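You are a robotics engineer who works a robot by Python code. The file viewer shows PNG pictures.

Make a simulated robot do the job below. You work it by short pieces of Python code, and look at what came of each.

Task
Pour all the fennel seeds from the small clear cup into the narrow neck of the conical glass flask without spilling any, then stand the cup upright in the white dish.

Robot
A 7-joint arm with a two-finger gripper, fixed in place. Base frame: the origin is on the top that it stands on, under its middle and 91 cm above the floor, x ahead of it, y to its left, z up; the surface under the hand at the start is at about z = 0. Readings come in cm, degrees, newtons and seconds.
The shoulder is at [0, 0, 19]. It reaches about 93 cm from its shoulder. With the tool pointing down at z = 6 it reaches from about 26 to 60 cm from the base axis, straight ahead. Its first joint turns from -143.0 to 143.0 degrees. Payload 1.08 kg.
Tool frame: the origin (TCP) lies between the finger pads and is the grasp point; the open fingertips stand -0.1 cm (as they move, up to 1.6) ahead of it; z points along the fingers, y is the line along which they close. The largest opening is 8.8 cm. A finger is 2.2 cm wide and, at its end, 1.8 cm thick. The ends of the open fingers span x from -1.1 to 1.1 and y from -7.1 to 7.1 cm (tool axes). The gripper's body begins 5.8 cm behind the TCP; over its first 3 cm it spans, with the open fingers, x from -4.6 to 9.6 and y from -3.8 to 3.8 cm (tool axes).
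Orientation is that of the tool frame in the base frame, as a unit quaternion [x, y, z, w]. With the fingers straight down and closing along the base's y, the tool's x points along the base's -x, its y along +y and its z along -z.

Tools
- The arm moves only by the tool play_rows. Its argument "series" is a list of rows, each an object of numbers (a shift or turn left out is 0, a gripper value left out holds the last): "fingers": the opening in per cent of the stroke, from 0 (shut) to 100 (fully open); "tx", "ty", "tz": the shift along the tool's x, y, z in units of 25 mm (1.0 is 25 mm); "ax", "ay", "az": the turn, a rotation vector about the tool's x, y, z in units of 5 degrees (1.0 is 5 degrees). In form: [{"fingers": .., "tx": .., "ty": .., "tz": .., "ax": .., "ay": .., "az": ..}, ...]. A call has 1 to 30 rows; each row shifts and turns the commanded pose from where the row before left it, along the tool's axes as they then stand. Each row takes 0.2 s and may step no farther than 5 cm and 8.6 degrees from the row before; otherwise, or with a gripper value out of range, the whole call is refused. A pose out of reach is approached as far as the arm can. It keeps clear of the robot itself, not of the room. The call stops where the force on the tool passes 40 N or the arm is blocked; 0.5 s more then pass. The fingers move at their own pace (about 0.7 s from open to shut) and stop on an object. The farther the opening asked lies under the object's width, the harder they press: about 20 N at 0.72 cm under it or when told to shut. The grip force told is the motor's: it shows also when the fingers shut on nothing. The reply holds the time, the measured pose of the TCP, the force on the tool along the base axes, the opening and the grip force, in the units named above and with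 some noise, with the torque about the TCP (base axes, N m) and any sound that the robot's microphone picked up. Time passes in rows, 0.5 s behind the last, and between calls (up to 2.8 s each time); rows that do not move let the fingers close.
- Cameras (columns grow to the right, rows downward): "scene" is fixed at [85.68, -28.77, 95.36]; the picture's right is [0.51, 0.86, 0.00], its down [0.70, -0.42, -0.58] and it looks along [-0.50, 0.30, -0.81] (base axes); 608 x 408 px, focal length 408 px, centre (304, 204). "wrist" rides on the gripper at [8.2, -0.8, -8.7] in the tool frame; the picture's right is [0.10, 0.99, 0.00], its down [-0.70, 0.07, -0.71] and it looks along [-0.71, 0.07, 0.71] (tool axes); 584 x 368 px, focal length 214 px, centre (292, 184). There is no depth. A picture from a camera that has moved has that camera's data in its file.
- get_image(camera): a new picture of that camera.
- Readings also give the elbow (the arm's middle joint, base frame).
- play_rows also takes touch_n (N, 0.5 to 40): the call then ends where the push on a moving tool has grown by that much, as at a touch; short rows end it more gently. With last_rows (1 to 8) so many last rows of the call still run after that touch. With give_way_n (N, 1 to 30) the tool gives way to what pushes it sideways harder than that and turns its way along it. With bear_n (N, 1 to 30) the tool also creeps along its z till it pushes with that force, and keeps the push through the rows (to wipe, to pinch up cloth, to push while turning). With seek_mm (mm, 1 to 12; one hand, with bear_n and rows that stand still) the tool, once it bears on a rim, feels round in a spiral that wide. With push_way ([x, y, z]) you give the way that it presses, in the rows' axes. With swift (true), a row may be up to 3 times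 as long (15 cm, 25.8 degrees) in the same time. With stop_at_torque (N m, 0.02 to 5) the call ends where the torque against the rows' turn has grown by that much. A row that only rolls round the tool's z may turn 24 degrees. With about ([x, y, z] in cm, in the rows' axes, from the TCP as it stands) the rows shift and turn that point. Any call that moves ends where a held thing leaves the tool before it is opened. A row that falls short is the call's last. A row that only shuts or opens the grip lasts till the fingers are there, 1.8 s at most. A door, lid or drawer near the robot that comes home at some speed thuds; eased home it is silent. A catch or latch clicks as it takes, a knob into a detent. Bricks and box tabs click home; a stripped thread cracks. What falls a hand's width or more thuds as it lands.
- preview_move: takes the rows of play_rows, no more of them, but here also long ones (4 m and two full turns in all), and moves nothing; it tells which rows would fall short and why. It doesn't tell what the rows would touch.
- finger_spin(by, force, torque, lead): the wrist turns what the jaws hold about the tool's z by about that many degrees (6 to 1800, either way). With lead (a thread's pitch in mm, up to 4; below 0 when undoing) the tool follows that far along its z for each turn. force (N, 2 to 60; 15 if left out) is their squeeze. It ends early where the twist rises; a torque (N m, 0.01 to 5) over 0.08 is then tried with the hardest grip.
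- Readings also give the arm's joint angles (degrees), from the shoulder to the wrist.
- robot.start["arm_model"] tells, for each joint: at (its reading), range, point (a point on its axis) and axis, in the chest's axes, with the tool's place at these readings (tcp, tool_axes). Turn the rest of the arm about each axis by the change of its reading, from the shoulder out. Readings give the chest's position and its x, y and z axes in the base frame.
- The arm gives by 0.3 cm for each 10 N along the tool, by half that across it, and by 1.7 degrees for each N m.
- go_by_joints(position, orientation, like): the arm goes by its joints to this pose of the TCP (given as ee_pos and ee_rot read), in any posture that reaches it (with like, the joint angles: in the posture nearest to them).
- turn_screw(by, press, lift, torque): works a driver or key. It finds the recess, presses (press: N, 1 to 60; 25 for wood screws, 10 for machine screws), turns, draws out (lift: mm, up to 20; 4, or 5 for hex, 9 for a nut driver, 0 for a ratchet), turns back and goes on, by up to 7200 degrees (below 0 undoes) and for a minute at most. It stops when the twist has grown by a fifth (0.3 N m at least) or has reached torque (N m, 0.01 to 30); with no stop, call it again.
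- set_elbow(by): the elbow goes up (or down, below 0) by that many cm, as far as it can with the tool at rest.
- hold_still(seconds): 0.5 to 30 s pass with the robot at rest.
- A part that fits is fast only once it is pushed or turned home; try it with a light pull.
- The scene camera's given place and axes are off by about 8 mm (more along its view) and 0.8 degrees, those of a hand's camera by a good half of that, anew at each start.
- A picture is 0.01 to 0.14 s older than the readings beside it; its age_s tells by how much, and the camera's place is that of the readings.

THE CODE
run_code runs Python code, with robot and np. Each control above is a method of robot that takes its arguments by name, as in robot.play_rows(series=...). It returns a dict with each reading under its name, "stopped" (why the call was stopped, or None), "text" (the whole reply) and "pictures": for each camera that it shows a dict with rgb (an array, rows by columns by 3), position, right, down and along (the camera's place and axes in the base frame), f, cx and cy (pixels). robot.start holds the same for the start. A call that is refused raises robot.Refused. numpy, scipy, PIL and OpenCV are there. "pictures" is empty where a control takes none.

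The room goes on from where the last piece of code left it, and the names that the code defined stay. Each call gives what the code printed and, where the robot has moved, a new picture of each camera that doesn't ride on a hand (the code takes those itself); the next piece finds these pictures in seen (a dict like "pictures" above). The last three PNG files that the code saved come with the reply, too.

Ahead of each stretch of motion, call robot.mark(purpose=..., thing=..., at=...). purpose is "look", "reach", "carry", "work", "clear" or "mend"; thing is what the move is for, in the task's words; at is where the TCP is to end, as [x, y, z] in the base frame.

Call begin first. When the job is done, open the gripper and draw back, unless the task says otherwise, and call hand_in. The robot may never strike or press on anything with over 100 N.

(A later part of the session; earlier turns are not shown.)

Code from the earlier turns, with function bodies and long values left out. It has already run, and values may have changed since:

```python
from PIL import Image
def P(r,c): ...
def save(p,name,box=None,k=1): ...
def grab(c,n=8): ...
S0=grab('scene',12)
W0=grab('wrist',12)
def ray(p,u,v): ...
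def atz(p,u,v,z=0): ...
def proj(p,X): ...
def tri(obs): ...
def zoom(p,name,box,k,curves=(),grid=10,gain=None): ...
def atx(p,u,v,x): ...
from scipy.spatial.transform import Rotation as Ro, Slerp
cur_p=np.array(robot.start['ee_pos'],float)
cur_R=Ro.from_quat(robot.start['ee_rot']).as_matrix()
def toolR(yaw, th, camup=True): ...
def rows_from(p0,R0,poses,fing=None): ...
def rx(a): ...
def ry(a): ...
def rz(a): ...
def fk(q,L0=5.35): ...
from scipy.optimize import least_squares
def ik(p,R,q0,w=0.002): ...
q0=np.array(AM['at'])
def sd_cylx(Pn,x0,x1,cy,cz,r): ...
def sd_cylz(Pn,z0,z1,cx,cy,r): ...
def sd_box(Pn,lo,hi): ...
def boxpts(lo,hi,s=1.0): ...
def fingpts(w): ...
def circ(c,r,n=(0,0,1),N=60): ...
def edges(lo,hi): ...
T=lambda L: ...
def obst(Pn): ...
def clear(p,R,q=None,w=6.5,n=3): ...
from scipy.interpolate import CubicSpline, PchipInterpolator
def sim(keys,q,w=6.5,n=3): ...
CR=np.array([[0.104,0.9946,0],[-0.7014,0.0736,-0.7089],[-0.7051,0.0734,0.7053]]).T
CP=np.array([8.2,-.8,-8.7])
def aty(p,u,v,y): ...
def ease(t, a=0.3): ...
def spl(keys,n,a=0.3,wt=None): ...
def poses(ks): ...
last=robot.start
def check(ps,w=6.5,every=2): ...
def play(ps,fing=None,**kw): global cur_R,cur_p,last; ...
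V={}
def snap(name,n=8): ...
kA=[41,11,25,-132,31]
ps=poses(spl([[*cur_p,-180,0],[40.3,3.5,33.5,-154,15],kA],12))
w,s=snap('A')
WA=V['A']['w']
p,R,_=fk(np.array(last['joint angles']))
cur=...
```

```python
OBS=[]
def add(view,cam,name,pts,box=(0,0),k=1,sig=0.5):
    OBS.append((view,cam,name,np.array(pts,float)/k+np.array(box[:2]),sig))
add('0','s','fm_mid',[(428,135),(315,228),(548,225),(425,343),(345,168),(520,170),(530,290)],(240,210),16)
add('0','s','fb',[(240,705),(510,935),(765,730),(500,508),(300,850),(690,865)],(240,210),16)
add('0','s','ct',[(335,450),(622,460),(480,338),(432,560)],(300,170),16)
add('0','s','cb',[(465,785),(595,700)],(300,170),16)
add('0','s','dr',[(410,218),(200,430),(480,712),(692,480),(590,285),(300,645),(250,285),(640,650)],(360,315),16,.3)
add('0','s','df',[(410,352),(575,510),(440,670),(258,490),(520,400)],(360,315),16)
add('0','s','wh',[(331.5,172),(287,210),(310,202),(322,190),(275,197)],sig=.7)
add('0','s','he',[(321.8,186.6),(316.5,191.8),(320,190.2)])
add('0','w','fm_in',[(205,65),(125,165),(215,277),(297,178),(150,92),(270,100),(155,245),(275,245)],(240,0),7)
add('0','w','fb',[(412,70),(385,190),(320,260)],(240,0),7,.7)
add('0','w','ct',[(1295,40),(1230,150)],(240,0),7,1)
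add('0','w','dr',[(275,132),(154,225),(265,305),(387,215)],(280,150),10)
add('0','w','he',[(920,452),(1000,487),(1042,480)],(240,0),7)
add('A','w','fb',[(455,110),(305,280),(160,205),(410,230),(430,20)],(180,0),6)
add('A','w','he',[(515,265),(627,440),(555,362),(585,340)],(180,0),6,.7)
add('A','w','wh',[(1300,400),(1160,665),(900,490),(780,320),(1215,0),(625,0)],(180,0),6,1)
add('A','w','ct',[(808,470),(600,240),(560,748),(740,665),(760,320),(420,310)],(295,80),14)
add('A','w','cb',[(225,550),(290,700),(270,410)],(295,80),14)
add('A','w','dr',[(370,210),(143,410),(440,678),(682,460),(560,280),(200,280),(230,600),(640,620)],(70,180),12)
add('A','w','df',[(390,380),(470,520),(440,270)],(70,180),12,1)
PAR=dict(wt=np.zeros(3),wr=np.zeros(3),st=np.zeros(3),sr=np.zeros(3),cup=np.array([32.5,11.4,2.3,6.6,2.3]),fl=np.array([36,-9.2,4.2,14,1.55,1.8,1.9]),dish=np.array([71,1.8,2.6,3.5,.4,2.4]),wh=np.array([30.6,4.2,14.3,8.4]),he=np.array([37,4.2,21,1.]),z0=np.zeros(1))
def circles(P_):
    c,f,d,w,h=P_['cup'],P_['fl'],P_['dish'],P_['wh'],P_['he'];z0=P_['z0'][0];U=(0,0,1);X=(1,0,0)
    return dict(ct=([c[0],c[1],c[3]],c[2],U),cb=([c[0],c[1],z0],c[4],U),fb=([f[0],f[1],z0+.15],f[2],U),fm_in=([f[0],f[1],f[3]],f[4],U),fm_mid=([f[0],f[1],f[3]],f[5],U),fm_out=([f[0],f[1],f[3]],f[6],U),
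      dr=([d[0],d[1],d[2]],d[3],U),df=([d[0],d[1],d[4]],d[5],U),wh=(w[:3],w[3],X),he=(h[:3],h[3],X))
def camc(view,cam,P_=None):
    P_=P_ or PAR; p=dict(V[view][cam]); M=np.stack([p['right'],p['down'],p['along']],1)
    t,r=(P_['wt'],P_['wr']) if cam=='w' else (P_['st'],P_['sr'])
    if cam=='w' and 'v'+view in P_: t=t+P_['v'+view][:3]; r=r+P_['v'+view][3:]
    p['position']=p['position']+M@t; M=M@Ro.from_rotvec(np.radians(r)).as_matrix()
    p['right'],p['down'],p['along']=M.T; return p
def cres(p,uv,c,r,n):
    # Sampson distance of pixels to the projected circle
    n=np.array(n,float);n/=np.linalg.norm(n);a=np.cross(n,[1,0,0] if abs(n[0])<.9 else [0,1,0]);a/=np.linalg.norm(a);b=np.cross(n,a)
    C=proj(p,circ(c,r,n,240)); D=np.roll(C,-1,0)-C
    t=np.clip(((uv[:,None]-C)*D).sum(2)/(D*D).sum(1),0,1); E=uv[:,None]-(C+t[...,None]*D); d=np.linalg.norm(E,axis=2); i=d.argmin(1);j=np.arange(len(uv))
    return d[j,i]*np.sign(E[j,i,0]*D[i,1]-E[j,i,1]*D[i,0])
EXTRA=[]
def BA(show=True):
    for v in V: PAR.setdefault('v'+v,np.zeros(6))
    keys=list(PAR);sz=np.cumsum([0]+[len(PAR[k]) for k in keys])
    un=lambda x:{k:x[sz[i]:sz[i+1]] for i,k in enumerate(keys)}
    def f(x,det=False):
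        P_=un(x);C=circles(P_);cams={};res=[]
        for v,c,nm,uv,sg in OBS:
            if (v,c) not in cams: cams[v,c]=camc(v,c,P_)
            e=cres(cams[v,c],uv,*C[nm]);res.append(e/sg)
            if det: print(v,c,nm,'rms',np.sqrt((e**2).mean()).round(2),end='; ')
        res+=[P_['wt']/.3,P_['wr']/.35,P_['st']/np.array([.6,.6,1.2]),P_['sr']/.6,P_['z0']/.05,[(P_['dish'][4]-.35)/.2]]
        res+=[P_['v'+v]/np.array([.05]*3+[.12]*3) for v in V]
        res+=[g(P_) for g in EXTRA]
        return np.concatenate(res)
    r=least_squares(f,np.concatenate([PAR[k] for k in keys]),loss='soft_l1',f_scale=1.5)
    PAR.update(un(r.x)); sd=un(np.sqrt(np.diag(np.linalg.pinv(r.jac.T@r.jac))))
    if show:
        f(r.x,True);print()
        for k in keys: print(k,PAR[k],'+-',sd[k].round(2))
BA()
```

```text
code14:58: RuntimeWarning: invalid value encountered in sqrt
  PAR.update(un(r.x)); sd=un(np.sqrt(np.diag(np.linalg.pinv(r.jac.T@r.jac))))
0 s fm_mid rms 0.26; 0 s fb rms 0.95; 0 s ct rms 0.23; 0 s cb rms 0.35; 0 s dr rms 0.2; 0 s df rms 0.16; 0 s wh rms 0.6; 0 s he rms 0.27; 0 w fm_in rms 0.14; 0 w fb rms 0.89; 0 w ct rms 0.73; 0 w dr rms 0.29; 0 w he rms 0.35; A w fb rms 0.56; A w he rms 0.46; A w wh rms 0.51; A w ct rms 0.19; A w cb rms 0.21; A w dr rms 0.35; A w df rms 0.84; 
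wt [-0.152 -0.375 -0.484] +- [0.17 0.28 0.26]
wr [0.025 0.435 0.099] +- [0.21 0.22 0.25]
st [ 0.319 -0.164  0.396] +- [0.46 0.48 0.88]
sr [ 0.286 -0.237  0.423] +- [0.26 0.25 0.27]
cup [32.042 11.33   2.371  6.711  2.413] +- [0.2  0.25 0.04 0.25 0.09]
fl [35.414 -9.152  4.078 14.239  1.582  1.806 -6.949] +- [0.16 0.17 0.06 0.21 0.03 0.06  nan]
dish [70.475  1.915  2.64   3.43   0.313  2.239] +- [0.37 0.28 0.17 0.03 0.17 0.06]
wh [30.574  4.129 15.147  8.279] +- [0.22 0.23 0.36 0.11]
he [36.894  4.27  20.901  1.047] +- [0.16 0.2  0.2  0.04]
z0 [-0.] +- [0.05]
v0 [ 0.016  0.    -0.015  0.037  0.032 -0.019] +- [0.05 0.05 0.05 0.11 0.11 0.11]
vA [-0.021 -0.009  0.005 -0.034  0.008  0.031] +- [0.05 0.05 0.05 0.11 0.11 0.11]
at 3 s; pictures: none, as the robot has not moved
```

```python
PAR['fl'][6]=1.95
EXTRA=[lambda P_:[(P_['fl'][6]-1.95)/.3]]
SAc=camc('A','s'); TA=lambda L:np.asarray(L)@V['A']['R'].T+V['A']['p']
CAMB=([-1.3,-1.1,-2.3],[1.3,1.1,0])
zoom(SAc,'a.png',(325,115,415,205),12,[TA(edges(*CAMB)@CR.T+CP)],gain=(0,200))
FL=PAR['fl'][[0,1,3]].copy()
def obst(Pn):
    o={};w=PAR['wh'];h=PAR['he']
    o['wheel']=sd_cylx(Pn,w[0]-1.6,w[0],w[1],w[2],w[3]+.1); o['handle']=sd_cylx(Pn,30,h[0],h[1],h[2],1.1)
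    o['body']=sd_cylx(Pn,14,29,4.2,15,6.0); o['hopper']=sd_cylz(Pn,20,28.8,20.3,4.2,5.5)
    o['ped']=sd_box(Pn,[14,-2,0],[27,10,14]); o['plate']=sd_box(Pn,[12.5,-16,0],[28.6,10.4,1.2])
    o['flask']=np.min([sd_cylz(Pn,0,h,FL[0],FL[1],r) for h,r in ((FL[2],1.95),(10.5,2.3),(8,2.9),(5.5,3.6),(3,4.3))],0)
    o['wall']=39-Pn[:,1]; o['table']=Pn[:,2]; o['bottle']=sd_cylz(Pn,0,15.8,84.5,7.4,3.6)
    return o
WAc=camc('A','w'); print('wall',atz(WAc,438,217.5),atz(WAc,580,118))
qn=np.array(last['joint angles'])
for yaw in (-115,-122,-130):
  for th in (57,60,63):
    R=toolR(yaw,th);c=np.array([32.05,11.33,4.4]);q,e=ik(c,R,np.array([-18,28,-11,12,-12,34,-15.]))
    print(yaw,th,q.round(0),round(e,2),clear(c,R,q,n=4))
```

```text
wall [24.934 39.915  0.   ] [-5.226 39.393  0.   ]
-115 57 [-19.  27. -13.  14. -14.  32. -15.] 0.0 [('hand-wheel', 1.1), ('fing-ped', 1.9), ('fing-plate', 2.7), ('fing-table', 2.9)]
-115 60 [-20.  28. -13.  13. -16.  34. -15.] 0.0 [('hand-wheel', 1.7), ('fing-ped', 1.9), ('fing-plate', 2.7), ('fing-table', 2.9)]
-115 63 [-21.  29. -12.  12. -18.  35. -15.] 0.0 [('fing-ped', 2.0), ('hand-wheel', 2.3), ('fing-plate', 2.6), ('hand-table', 2.9)]
-122 57 [-19.  28. -12.  13. -12.  34. -13.] 0.0 [('hand-wheel', 1.3), ('fing-ped', 2.4), ('fing-table', 2.9), ('fing-plate', 3.0)]
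-122 60 [-20.  29. -11.  11. -14.  35. -13.] 0.0 [('hand-wheel', 1.9), ('fing-ped', 2.4), ('fing-table', 2.9), ('fing-plate', 3.0)]
-122 63 [-21.  30. -10.  10. -16.  37. -14.] 0.0 [('fing-ped', 2.4), ('arm-hopper', 2.4), ('hand-wheel', 2.5), ('hand-table', 2.9)]
-130 57 [-18.  28. -10.  11. -10.  35. -11.] 0.0 [('hand-wheel', 1.6), ('fing-ped', 2.8), ('fing-table', 2.9), ('fing-plate', 3.4)]
-130 60 [-19.  29.  -9.  10. -12.  37. -11.] 0.0 [('hand-wheel', 2.2), ('arm-hopper', 2.7), ('fing-ped', 2.8), ('fing-table', 2.9)]
-130 63 [-20.  30.  -8.   9. -13.  38. -11.] 0.0 [('arm-hopper', 1.9), ('hand-wheel', 2.8), ('fing-ped', 2.8), ('hand-table', 2.9)]
at 3 s; pictures: a.png
```

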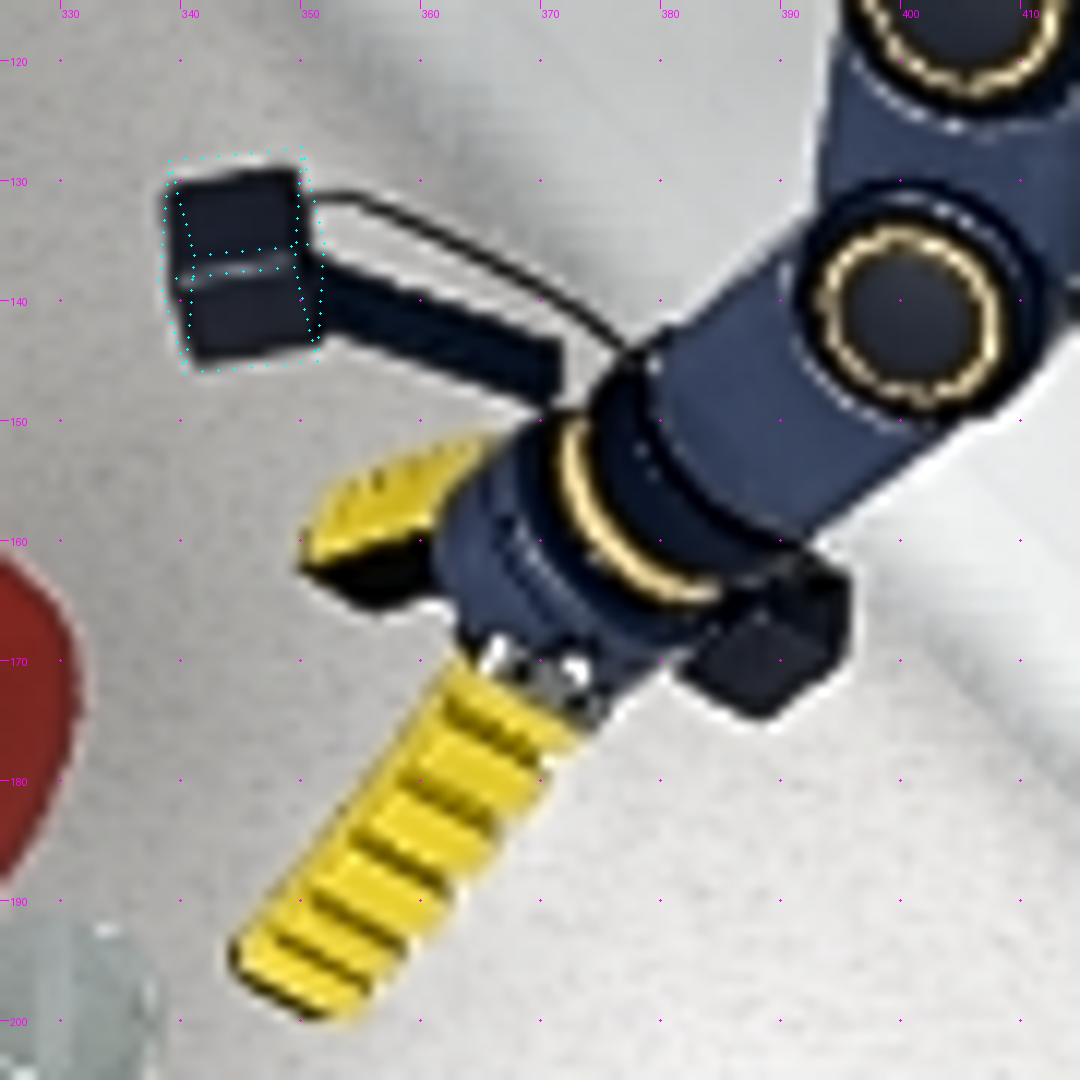

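```python
BODY=np.vstack([np.vstack([circ([0,0,z],2.9,N=20) for z in np.linspace(-5.8,-17,8)]),boxpts([-1.5,-3.8,-8.8],[1.5,3.8,-5.8]),boxpts([-4.6,-1.4,-10],[-2,1.4,-5.8]),boxpts([2,-1.8,-11.5],[8,.8,-8.5]),boxpts(*CAMB)@CR.T+CP])
kB=[34.4,15.15,7.55,-122,55]
ps=poses(spl([kA,[38.3,15.8,15,-124,43],kB],11))
check(ps)
```

```text
1 [40.7 12.4 23.2] [-10.  19. -11.  10.  -2.  37. -25.] 0.0 [('fing-handle', 6.8), ('fing-wheel', 6.9)]
3 [39.7 14.7 19.3] [-14.  21. -11.  10.  -4.  37. -23.] 0.0 [('fing-wheel', 6.2), ('arm-hopper', 7.3)]
5 [38.4 15.8 15.3] [-16.  24. -12.   9.  -7.  37. -20.] 0.0 [('fing-wheel', 5.6), ('arm-hopper', 6.0)]
7 [36.6 15.7 11.2] [-18.  26. -12.   9.  -9.  37. -18.] 0.0 [('arm-hopper', 4.8), ('fing-wheel', 4.9)]
9 [34.7 15.3  8. ] [-19.  28. -12.   9. -12.  38. -15.] 0.0 [('arm-hopper', 3.7), ('fing-wheel', 5.1)]
10 [34.4 15.2  7.6] [-20.  28. -12.   9. -12.  38. -15.] 0.0 [('arm-hopper', 3.6), ('fing-wheel', 5.2)]
every row is in reach
at 3 s; pictures: scene
```

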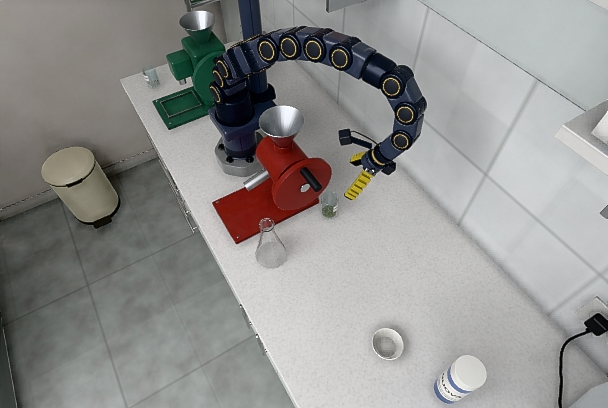

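```python
robot.mark(purpose="reach",thing="small clear cup",at=[32.05,11.3,4.4])
play(ps)
w,s=snap('B')
def allc(): return [circ(*c,N=90) for c in circles(PAR).values()]
save(w,'a.png',None,2.5)
zoom(camc('B','w'),'b.png',(220,40,380,180),8,allc(),gain=(0,210))
```

```text
t: 5.3
ee_pos: [34.25, 15.16, 7.5]
ee_rot: [-0.43, 0.776, -0.222, -0.404]
contact_force: [-0.2, 0.9, 0.2]
wrist_torque: [-0.02, 0.01, -0.01]
width: 7.12
gripper_force: 2.1
joint angles: [-25.6, 27.8, -7.6, 9.6, -13.6, 36.9, -16.5]
elbow: [32.98, 22.86, 34.01]
joints allow a turn about the tool's z of: [210.0, -160.0]
chest position: [0.12, 0.03, 27.58]
chest axes: [[1.0, 0.0, 0.0], [0.0, 1.0, 0.0], [0.0, 0.0, 1.0]]
stopped None err [-0.15  0.01 -0.05] [ 0.162  0.094 -0.103]
at 5 s; pictures: scene, a.png, b.png
```

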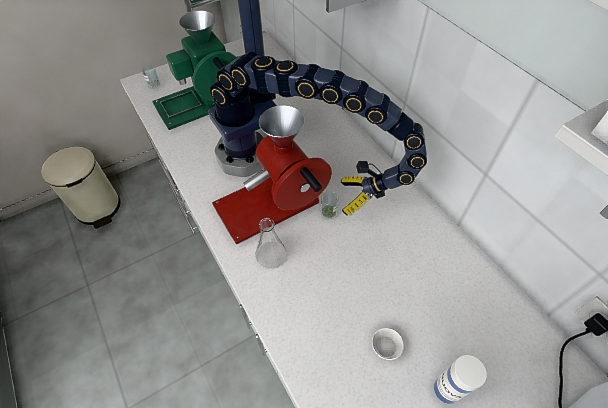

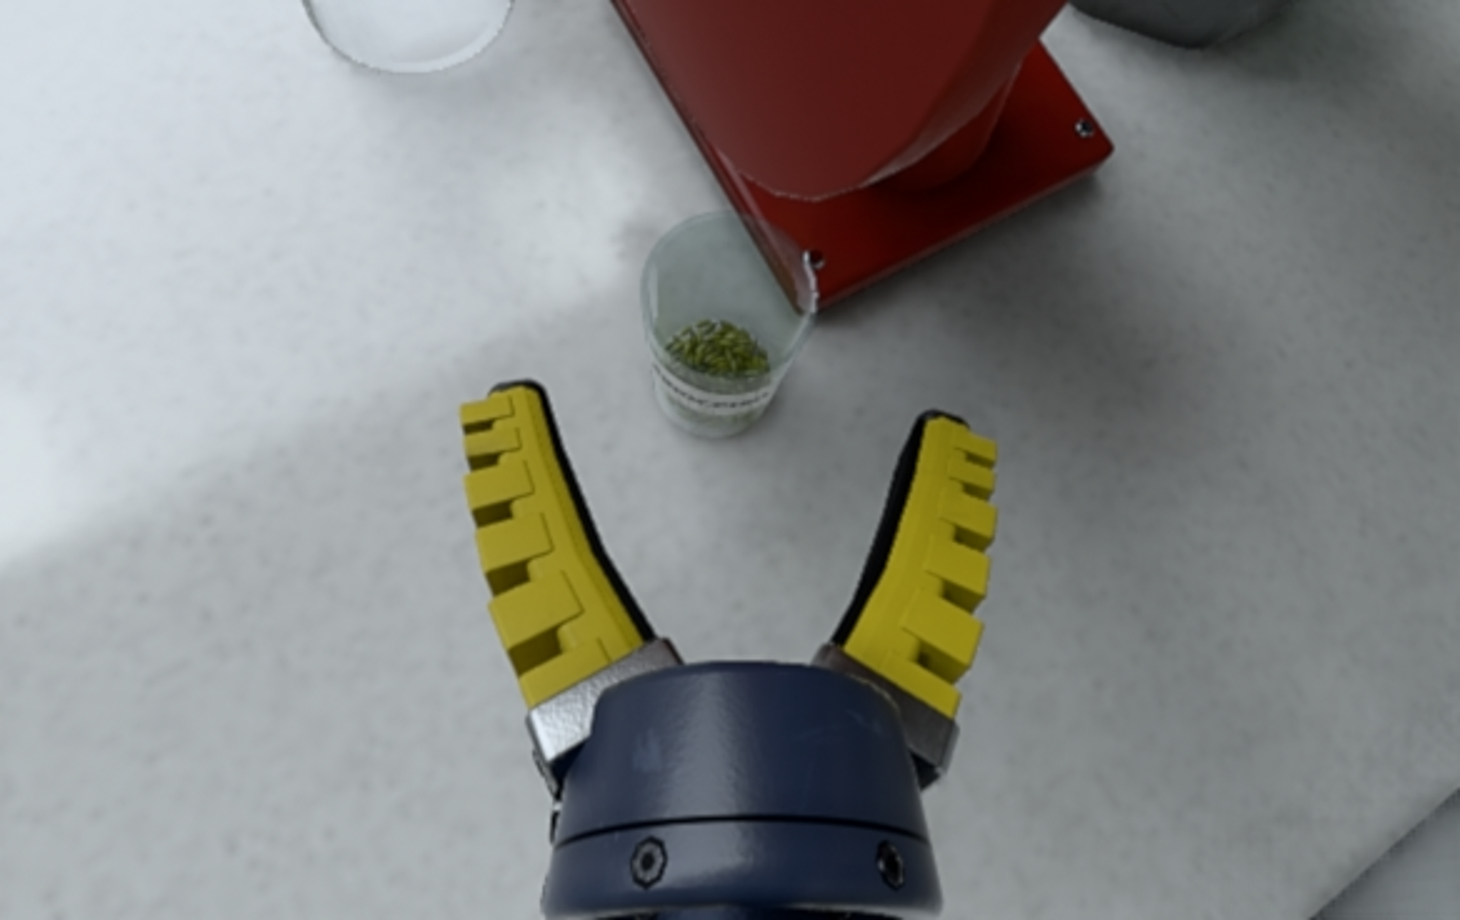

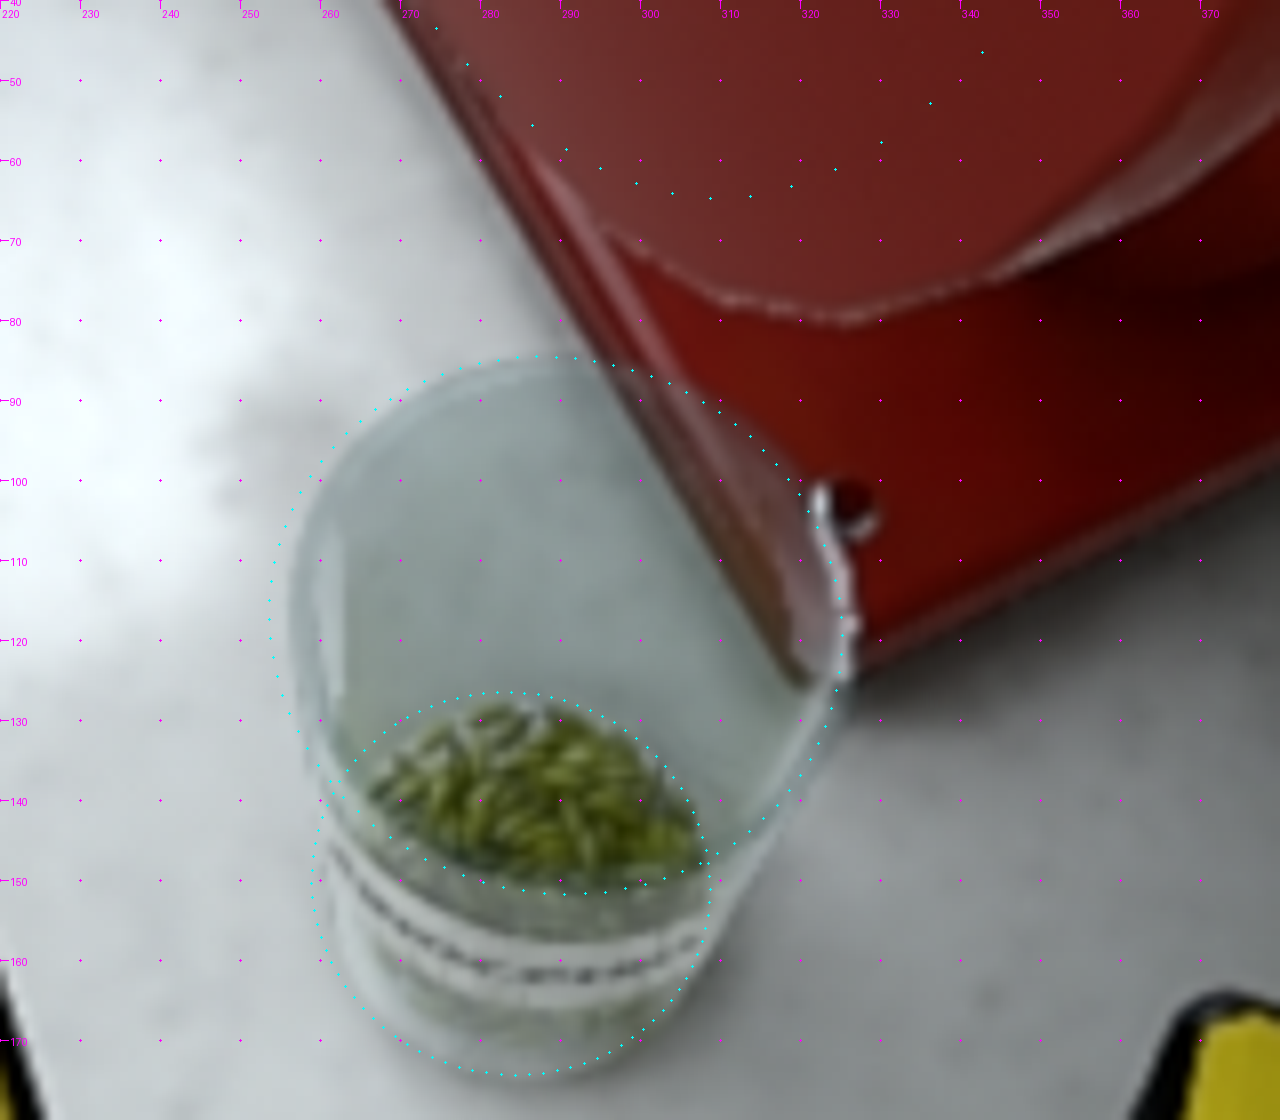

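```python
add('B','w','ct',[(287,610),(330,470),(430,380),(545,352),(700,392),(855,640),(790,810),(335,770)],(220,40),8,.6)
add('B','w','cb',[(540,1078),(400,1040),(650,1035),(338,940)],(220,40),8,.7)
add('B','w','wh',[(620,240),(725,303),(845,322),(985,280),(1120,160),(1228,10)],(220,40),8,1)
add('B','w','fb',[(305,5),(345,58),(410,73),(475,55),(513,5)],(0,0),2.5,.7)
BA()
WB=V['B']['w']
zoom(WB,'a.png',(175,140,410,368),6,[],gain=(0,200))
zoom(camc('B','w'),'b.png',(245,70,340,185),10,allc(),gain=(60,200))
Image.fromarray(WB['rgb'][135:175,255:320].astype(np.uint8)).rotate(180).resize((780,480),Image.BICUBIC).save('c.png')
```

```text
0 s fm_mid rms 0.27; 0 s fb rms 0.97; 0 s ct rms 0.2; 0 s cb rms 0.35; 0 s dr rms 0.2; 0 s df rms 0.16; 0 s wh rms 0.9; 0 s he rms 0.26; 0 w fm_in rms 0.11; 0 w fb rms 0.8; 0 w ct rms 0.95; 0 w dr rms 0.31; 0 w he rms 0.3; A w fb rms 0.63; A w he rms 0.39; A w wh rms 1.15; A w ct rms 0.19; A w cb rms 0.2; A w dr rms 0.36; A w df rms 0.84; B w ct rms 0.32; B w cb rms 0.43; B w wh rms 0.64; B w fb rms 0.6; 
wt [-0.218 -0.402 -0.579] +- [0.16 0.27 0.22]
wr [0.062 0.381 0.203] +- [0.2  0.17 0.25]
st [ 0.126 -0.162  0.231] +- [0.43 0.47 0.85]
sr [ 0.297 -0.169  0.541] +- [0.25 0.24 0.26]
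cup [32.038 11.293  2.373  6.845  2.401] +- [0.15 0.25 0.03 0.14 0.05]
fl [35.312 -9.224  4.103 14.217  1.585  1.811  1.95 ] +- [0.13 0.16 0.05 0.2  0.03 0.06 0.3 ]
dish [70.478  1.776  2.607  3.436  0.29   2.241] +- [0.36 0.27 0.17 0.03 0.16 0.06]
wh [30.062  4.319 14.2    8.42 ] +- [0.15 0.22 0.17 0.09]
he [36.849  4.219 20.896  1.041] +- [0.15 0.2  0.19 0.03]
z0 [-0.002] +- [0.05]
v0 [ 0.015  0.002 -0.021  0.029  0.018  0.01 ] +- [0.05 0.05 0.05 0.11 0.11 0.11]
vA [ 0.008  0.002  0.013 -0.047  0.097  0.102] +- [0.04 0.05 0.05 0.1  0.11 0.12]
vB [-0.031 -0.012 -0.002  0.024 -0.072 -0.084] +- [0.05 0.05 0.05 0.11 0.12 0.12]
at 5 s; pictures: a.png, b.png, c.png
```

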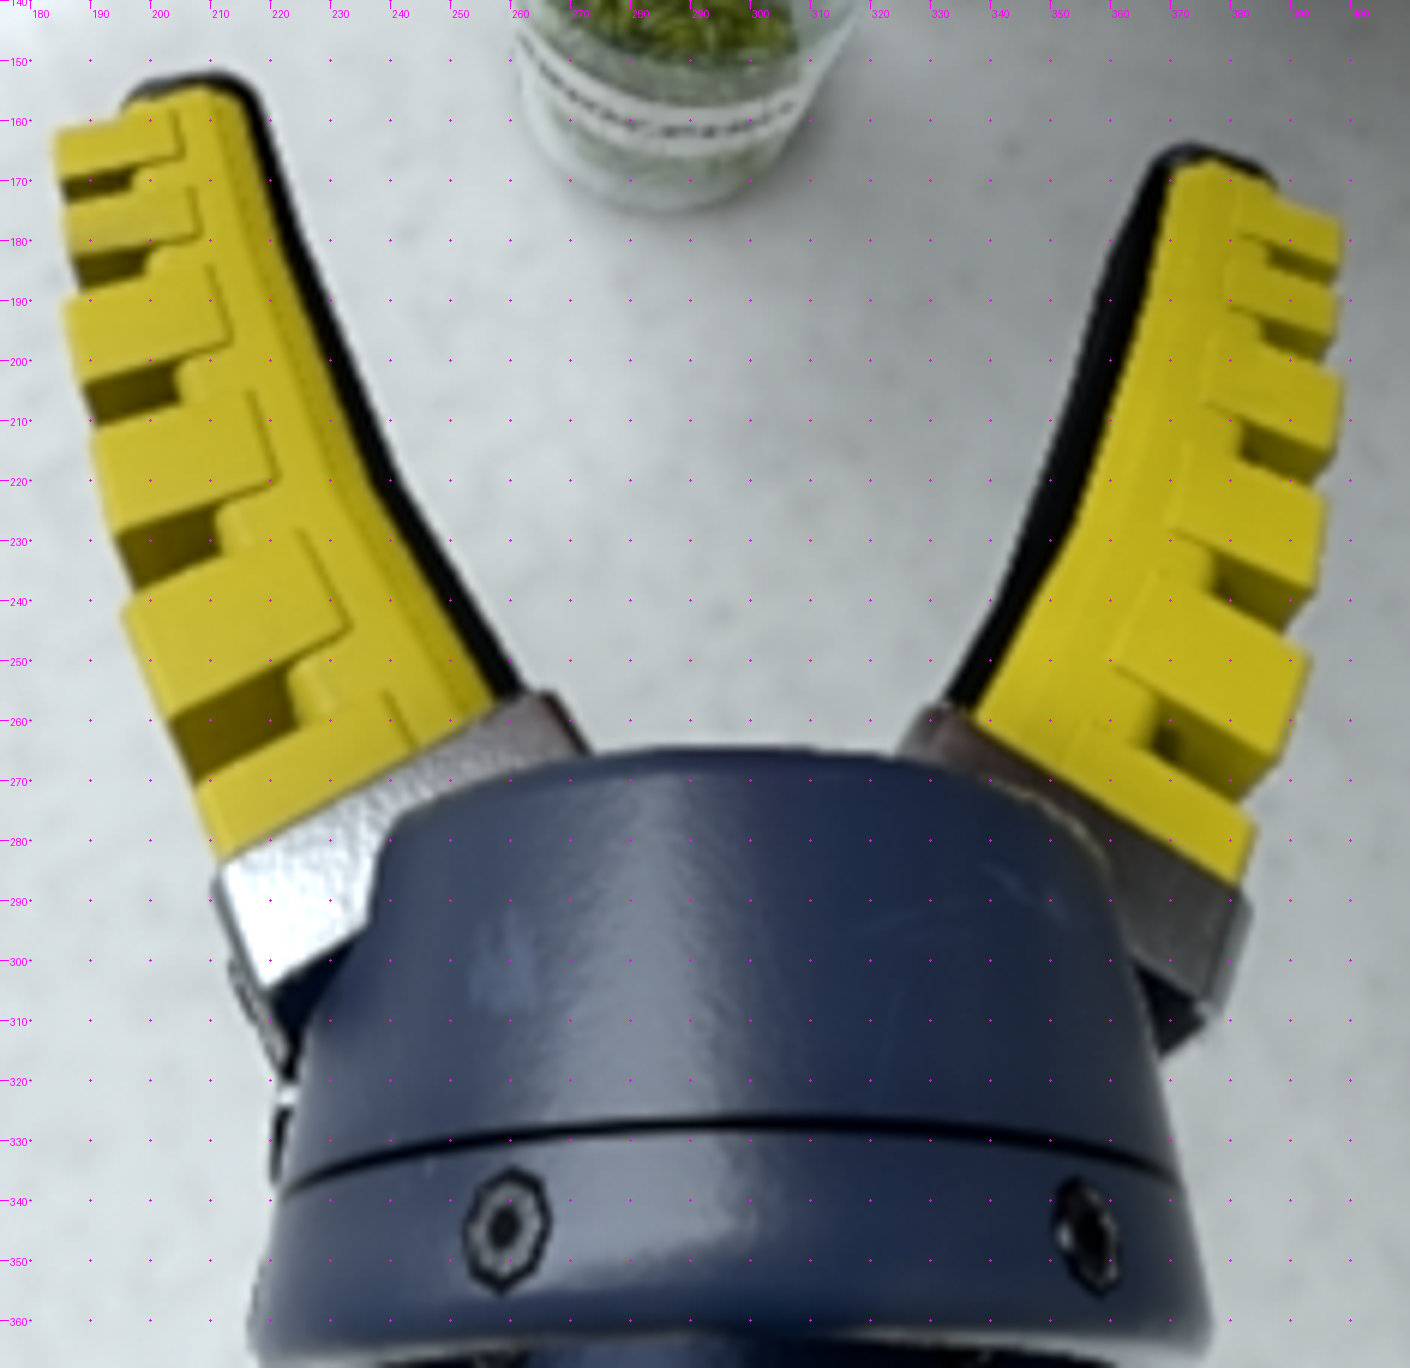

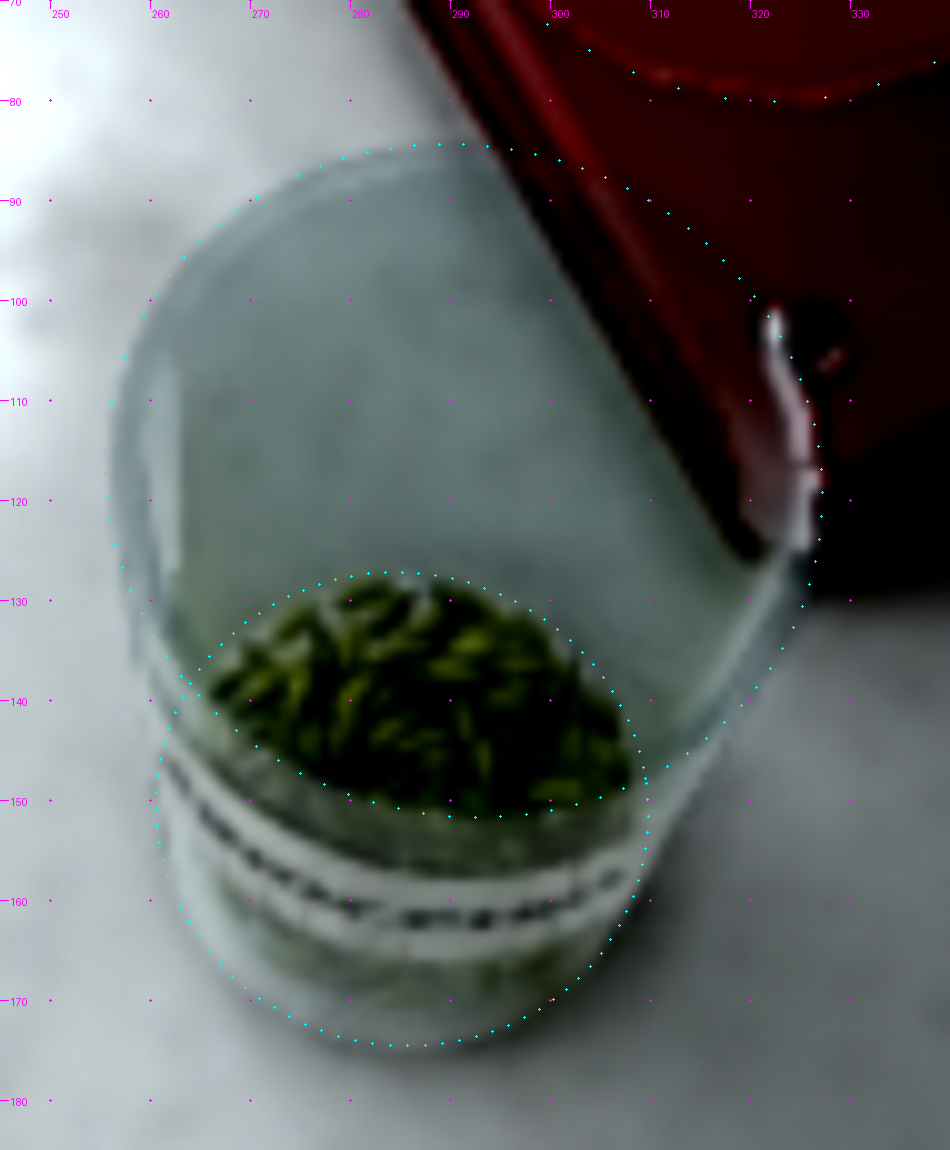

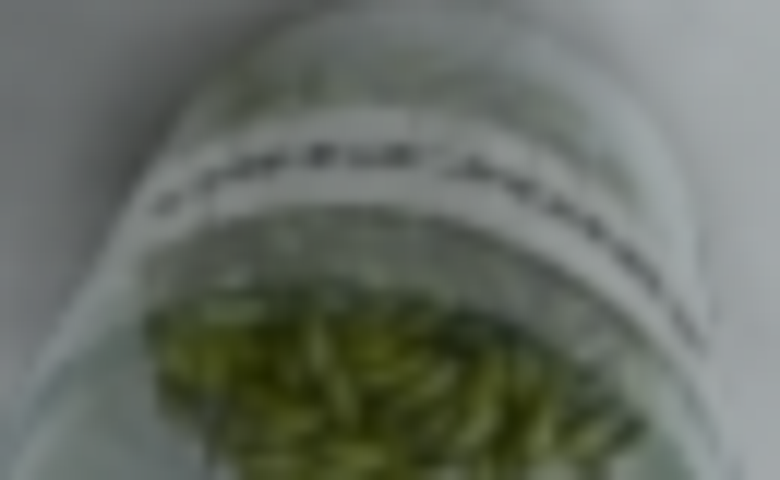

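```python
Ms=[];Ps=[]
for v in V.values():
    M=np.stack([v['w']['right'],v['w']['down'],v['w']['along']],1); Ms.append(v['R'].T@M); Ps.append(v['R'].T@(v['w']['position']-v['p']))
print(np.array(Ps)); CR=Ro.from_matrix(Ms).mean().as_matrix(); CP=np.mean(Ps,0); print([np.degrees(Ro.from_matrix(CR.T@m).as_rotvec()) for m in Ms])
def toolcam(P_=None,rgb=None):
    P_=P_ or PAR; M=CR@Ro.from_rotvec(np.radians(P_['wr'])).as_matrix()
    return dict(position=CP+CR@P_['wt'],right=M[:,0],down=M[:,1],along=M[:,2],f=213.6,cx=292.,cy=184.,rgb=rgb)
prs=np.array([[(506,1228),(1088,1237)],[(548,693),(932,708)],[(268,988),(1205,1008)],[(220,862),(1235,885)],[(495,703),(973,712)],[(168,718),(1276,757)],[(115,535),(1312,588)],[(82,385),(1336,448)],[(70,255),(1333,325)],[(60,175),(1337,252)],[(123,612),(1310,657)],[(53,132),(1340,220)]])/6+[175,140]
prs=np.concatenate([prs,np.array([[(373,441),(1071,488)]])/2.5])
def sympts(P_):
    c=toolcam(P_); m=dict(c); 
    for k in ('position','right','down','along'): m[k]=c[k]*[1,-1,1]
    X=[];E=[]
    for a,b in prs:
        x,_=tri([(c,*a),(m,*b)]);X.append(x);E.append(np.r_[proj(c,x)-a,proj(m,x)-b])
    return np.array(X),np.array(E)
print(np.c_[sympts(PAR)])
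c=toolcam()
for a,b in prs[3:]: print(atx(c,*a,1.1),atx(c,*b,1.1))
```

```text
[[ 8.183 -0.81  -8.666]
 [ 8.219 -0.817 -8.581]
 [ 8.176 -0.657 -8.928]]
[array([ 0.129,  0.045, -0.06 ]), array([-0.07 , -0.058, -0.015]), array([-0.06 ,  0.013,  0.075])]
[[ 2.703 -1.153 -7.995 -0.023  0.31  -0.04  -0.3  ]
 [ 1.503 -1.182 -5.214  0.008 -0.105  0.002  0.103]
 [ 1.459 -2.473 -6.836  0.033 -0.194  0.029  0.184]
 [ 1.369 -2.887 -6.18   0.149 -0.77   0.114  0.728]
 [ 1.304 -1.503 -5.163  0.109 -0.929  0.052  0.906]
 [ 1.419 -3.371 -5.412  0.085 -0.454  0.054  0.428]
 [ 1.42  -4.042 -4.196  0.122 -0.682  0.054  0.64 ]
 [ 1.53  -4.59  -3.057  0.175 -1.043  0.049  0.976]
 [ 1.345 -5.19  -1.609  0.206 -1.338  0.022  1.251]
 [ 1.318 -5.59  -0.663  0.18  -1.34  -0.014  1.249]
 [ 1.453 -3.816 -4.75   0.171 -0.862  0.095  0.811]
 [ 1.254 -5.858 -0.1    0.061 -0.717 -0.042  0.663]
 [ 1.337 -6.961 -1.445  0.017 -0.19  -0.009  0.171]]
[ 1.1   -2.952 -6.11 ] [ 1.1    3.032 -6.059]
[ 1.1   -1.515 -5.1  ] [ 1.1    1.576 -5.026]
[ 1.1   -3.469 -5.282] [ 1.1    3.564 -5.248]
[ 1.1   -4.166 -4.028] [ 1.1    4.27  -3.964]
[ 1.1   -4.786 -2.776] [ 1.1    4.941 -2.658]
[ 1.1   -5.305 -1.464] [ 1.1    5.426 -1.281]
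[ 1.1   -5.696 -0.529] [ 1.1    5.821 -0.324]
[ 1.1   -3.943 -4.592] [ 1.1    4.057 -4.518]
[ 1.1  -5.94  0.02] [1.1   6.023 0.137]
[ 1.1   -7.142 -1.225] [ 1.1    7.22  -1.199]
at 5 s; pictures: none, as the robot has not moved
```

```python
for i in range(4):
    r=robot.get_image(camera='wrist');p=P(r,'wrist');print(p['position'],p['along'],p['right'],r['text'])
CP0=np.array([8.2,-.8,-8.68])
for n,v in V.items():
    M=np.stack([v['w']['right'],v['w']['down'],v['w']['along']],1);R=M@CR.T
    print(n,'from cam',v['w']['position']-R@CP0,'read',v['p'],'fk',fk(v['q'])[0])
```

```text
[36.22 17.   19.32] [-0.155 -0.104 -0.983] [-0.873  0.48   0.087] taken
[36.22 17.   19.32] [-0.155 -0.104 -0.983] [-0.873  0.48   0.087] taken
[36.22 17.   19.32] [-0.155 -0.104 -0.983] [-0.873  0.48   0.087] taken
[36.22 17.   19.32] [-0.155 -0.104 -0.983] [-0.873  0.48   0.087] taken
0 from cam [38.887 -6.103 39.608] read [38.89 -6.1  39.64] fk [38.796 -6.081 39.623]
A from cam [40.826 10.972 24.888] read [40.84 11.03 24.96] fk [40.77  10.988 25.008]
B from cam [34.247 15.431  7.62 ] read [34.25 15.16  7.5 ] fk [34.278 15.183  7.681]
at 5 s; pictures: none, as the robot has not moved
```

```python
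CP=CP0
def fuse(n):
    v=V[n]
    if 'raw' not in v: v['raw']=(dict(v['w']),v['p'].copy(),v['R'].copy())
    w,p,R=v['raw']; M=np.stack([w['right'],w['down'],w['along']],1);R1=M@CR.T;p1=w['position']-R1@CP;p2,R2,_=fk(v['q'])
    v['p']=(p+p1+p2)/3; v['R']=Ro.from_matrix([R,R1,R2]).mean().as_matrix()
    M=v['R']@CR; v['w']['position']=v['p']+v['R']@CP; v['w']['right'],v['w']['down'],v['w']['along']=M.T
    print(n,v['p'],[(x-v['p']).round(2) for x in (p,p1,p2)],[np.degrees(Ro.from_matrix(x@v['R'].T).as_rotvec()).round(2) for x in (R,R1,R2)])
for n in V: fuse(n)
def symres(P_):
    X,E=sympts(P_); return np.r_[E[:,1]/.5,(X[3:,0].mean()-1.1)/.08,(X[-1,1]+7.1)/.06]
EXTRA=[lambda P_:[(P_['fl'][6]-1.95)/.3],symres]
BA(); print(np.c_[sympts(PAR)])
```

```text
0 [38.858 -6.095 39.624] [array([ 0.03, -0.01,  0.02]), array([ 0.03, -0.01, -0.02]), array([-0.06,  0.01, -0.  ])] [array([ 0.01, -0.09, -0.02]), array([-0.01,  0.04,  0.05]), array([ 0.  ,  0.05, -0.03])]
A [40.812 10.997 24.952] [array([0.03, 0.03, 0.01]), array([ 0.01, -0.02, -0.06]), array([-0.04, -0.01,  0.06])] [array([-0.03,  0.13, -0.05]), array([-0.01,  0.04, -0.06]), array([ 0.04, -0.16,  0.11])]
B [34.258 15.258  7.6  ] [array([-0.01, -0.1 , -0.1 ]), array([-0.01,  0.17,  0.02]), array([ 0.02, -0.08,  0.08])] [array([-0.06,  0.02,  0.08]), array([-0.01, -0.01, -0.  ]), array([ 0.07, -0.01, -0.07])]
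0 s fm_mid rms 0.28; 0 s fb rms 0.97; 0 s ct rms 0.27; 0 s cb rms 0.36; 0 s dr rms 0.19; 0 s df rms 0.16; 0 s wh rms 0.95; 0 s he rms 0.29; 0 w fm_in rms 0.09; 0 w fb rms 0.96; 0 w ct rms 0.71; 0 w dr rms 0.33; 0 w he rms 0.41; A w fb rms 0.61; A w he rms 0.5; A w wh rms 0.81; A w ct rms 0.21; A w cb rms 0.2; A w dr rms 0.36; A w df rms 0.82; B w ct rms 0.33; B w cb rms 0.33; B w wh rms 0.76; B w fb rms 0.66; 
wt [-0.177 -0.117 -0.702] +- [0.03 0.2  0.19]
wr [0.08  0.246 0.555] +- [0.18 0.14 0.1 ]
st [ 0.109 -0.171 -0.424] +- [0.42 0.47 0.78]
sr [ 0.316 -0.062  0.791] +- [0.25 0.23 0.21]
cup [32.189 11.478  2.367  6.963  2.385] +- [0.1  0.15 0.03 0.13 0.05]
fl [35.361 -9.153  4.113 14.323  1.593  1.823  1.95 ] +- [0.11 0.08 0.05 0.19 0.02 0.06 0.3 ]
dish [70.784  1.717  2.685  3.455  0.334  2.256] +- [0.33 0.13 0.16 0.03 0.16 0.06]
wh [30.201  4.456 14.363  8.494] +- [0.11 0.14 0.16 0.09]
he [36.973  4.362 21.075  1.081] +- [0.1  0.11 0.16 0.05]
z0 [0.012] +- [0.05]
v0 [ 0.003 -0.01  -0.032  0.073 -0.011 -0.041] +- [0.05 0.05 0.05 0.11 0.1  0.11]
vA [-0.02  -0.015  0.032 -0.007  0.043  0.068] +- [0.05 0.05 0.05 0.1  0.1  0.11]
vB [-0.008  0.022 -0.011 -0.042 -0.039 -0.116] +- [0.05 0.05 0.05 0.11 0.11 0.13]
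[[ 2.465 -1.176 -8.22  -0.036  0.525 -0.068 -0.508]
 [ 1.245 -1.206 -5.38  -0.005  0.067 -0.001 -0.066]
 [ 1.14  -2.542 -7.02  -0.03   0.189 -0.027 -0.18 ]
 [ 1.046 -2.969 -6.345  0.059 -0.333  0.047  0.316]
 [ 1.027 -1.536 -5.321  0.076 -0.714  0.039  0.696]
 [ 1.109 -3.462 -5.56  -0.008  0.047 -0.005 -0.045]
 [ 1.126 -4.143 -4.319  0.016 -0.106  0.007  0.1  ]
 [ 1.258 -4.694 -3.165  0.054 -0.411  0.01   0.384]
 [ 1.081 -5.299 -1.696  0.075 -0.677 -0.008  0.631]
 [ 1.071 -5.696 -0.748  0.057 -0.656 -0.027  0.609]
 [ 1.149 -3.917 -4.882  0.052 -0.306  0.029  0.287]
 [ 1.035 -5.947 -0.207  0.001 -0.015 -0.001  0.014]
 [ 1.078 -7.103 -1.533 -0.015  0.709  0.066 -0.638]]
at 5 s; pictures: none, as the robot has not moved
```

```python
hd=np.array([np.cos(np.radians(-122)),np.sin(np.radians(-122)),0])
g=np.array([32.18,11.46,4.55])+0.15*hd+[0.15,-0.08,0]
kG=[*g,-122,57]
ps=poses(spl([kB,kG],6)); check(ps)
robot.mark(purpose="reach",thing="small clear cup",at=[float(x) for x in g])
ps=ps+[ps[-1]]*4
play(ps,fing=[80,80,80,80,76,70,62,55,46,46])
w,s=snap('G');fuse('G')
save(w,'a.png',None,2.5)
zoom(camc('G','w'),'b.png',(200,100,390,290),7,allc(),gain=(0,210))
zoom(camc('G','s'),'c.png',(290,140,400,240),9,[],gain=(0,210))
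```

```text
1 [33.8 14.   6.7] [-25.  28.  -8.  11. -14.  36. -16.] 0.0 [('fing-wheel', 3.9), ('arm-hopper', 4.0)]
3 [32.9 12.4  5.4] [-23.  28.  -9.  12. -14.  34. -15.] 0.0 [('hand-wheel', 3.4), ('fing-wheel', 3.4)]
5 [32.3 11.3  4.6] [-22.  28.  -9.  13. -14.  33. -14.] 0.0 [('fing-ped', 2.4), ('hand-wheel', 2.6)]
every row is in reach
t: 7.9
ee_pos: [32.21, 11.37, 4.65]
ee_rot: [-0.426, 0.769, -0.23, -0.418]
contact_force: [-0.4, -0.4, -0.3]
mean force: [0.12, -0.1, 0.12]
wrist_torque: [0.0, -0.01, 0.0]
width: 4.51
gripper_force: 11.1
joint angles: [-24.3, 27.6, -7.4, 13.1, -14.8, 33.1, -14.7]
elbow: [32.89, 21.37, 32.23]
joints allow a turn about the tool's z of: [190.0, -160.0]
chest position: [0.12, 0.03, 27.58]
chest axes: [[1.0, 0.0, 0.0], [0.0, 1.0, 0.0], [0.0, 0.0, 1.0]]
stopped None err [-0.041  0.117  0.1  ] [ 0.092  0.105 -0.105]
G [32.184 11.345  4.608] [array([0.03, 0.03, 0.04]), array([ 0.03,  0.08, -0.03]), array([-0.06, -0.11, -0.01])] [array([-0.03,  0.03,  0.02]), array([-0.01, -0.02, -0.  ]), array([ 0.04, -0.  , -0.01])]
at 8 s; pictures: scene, a.png, b.png, c.png
```

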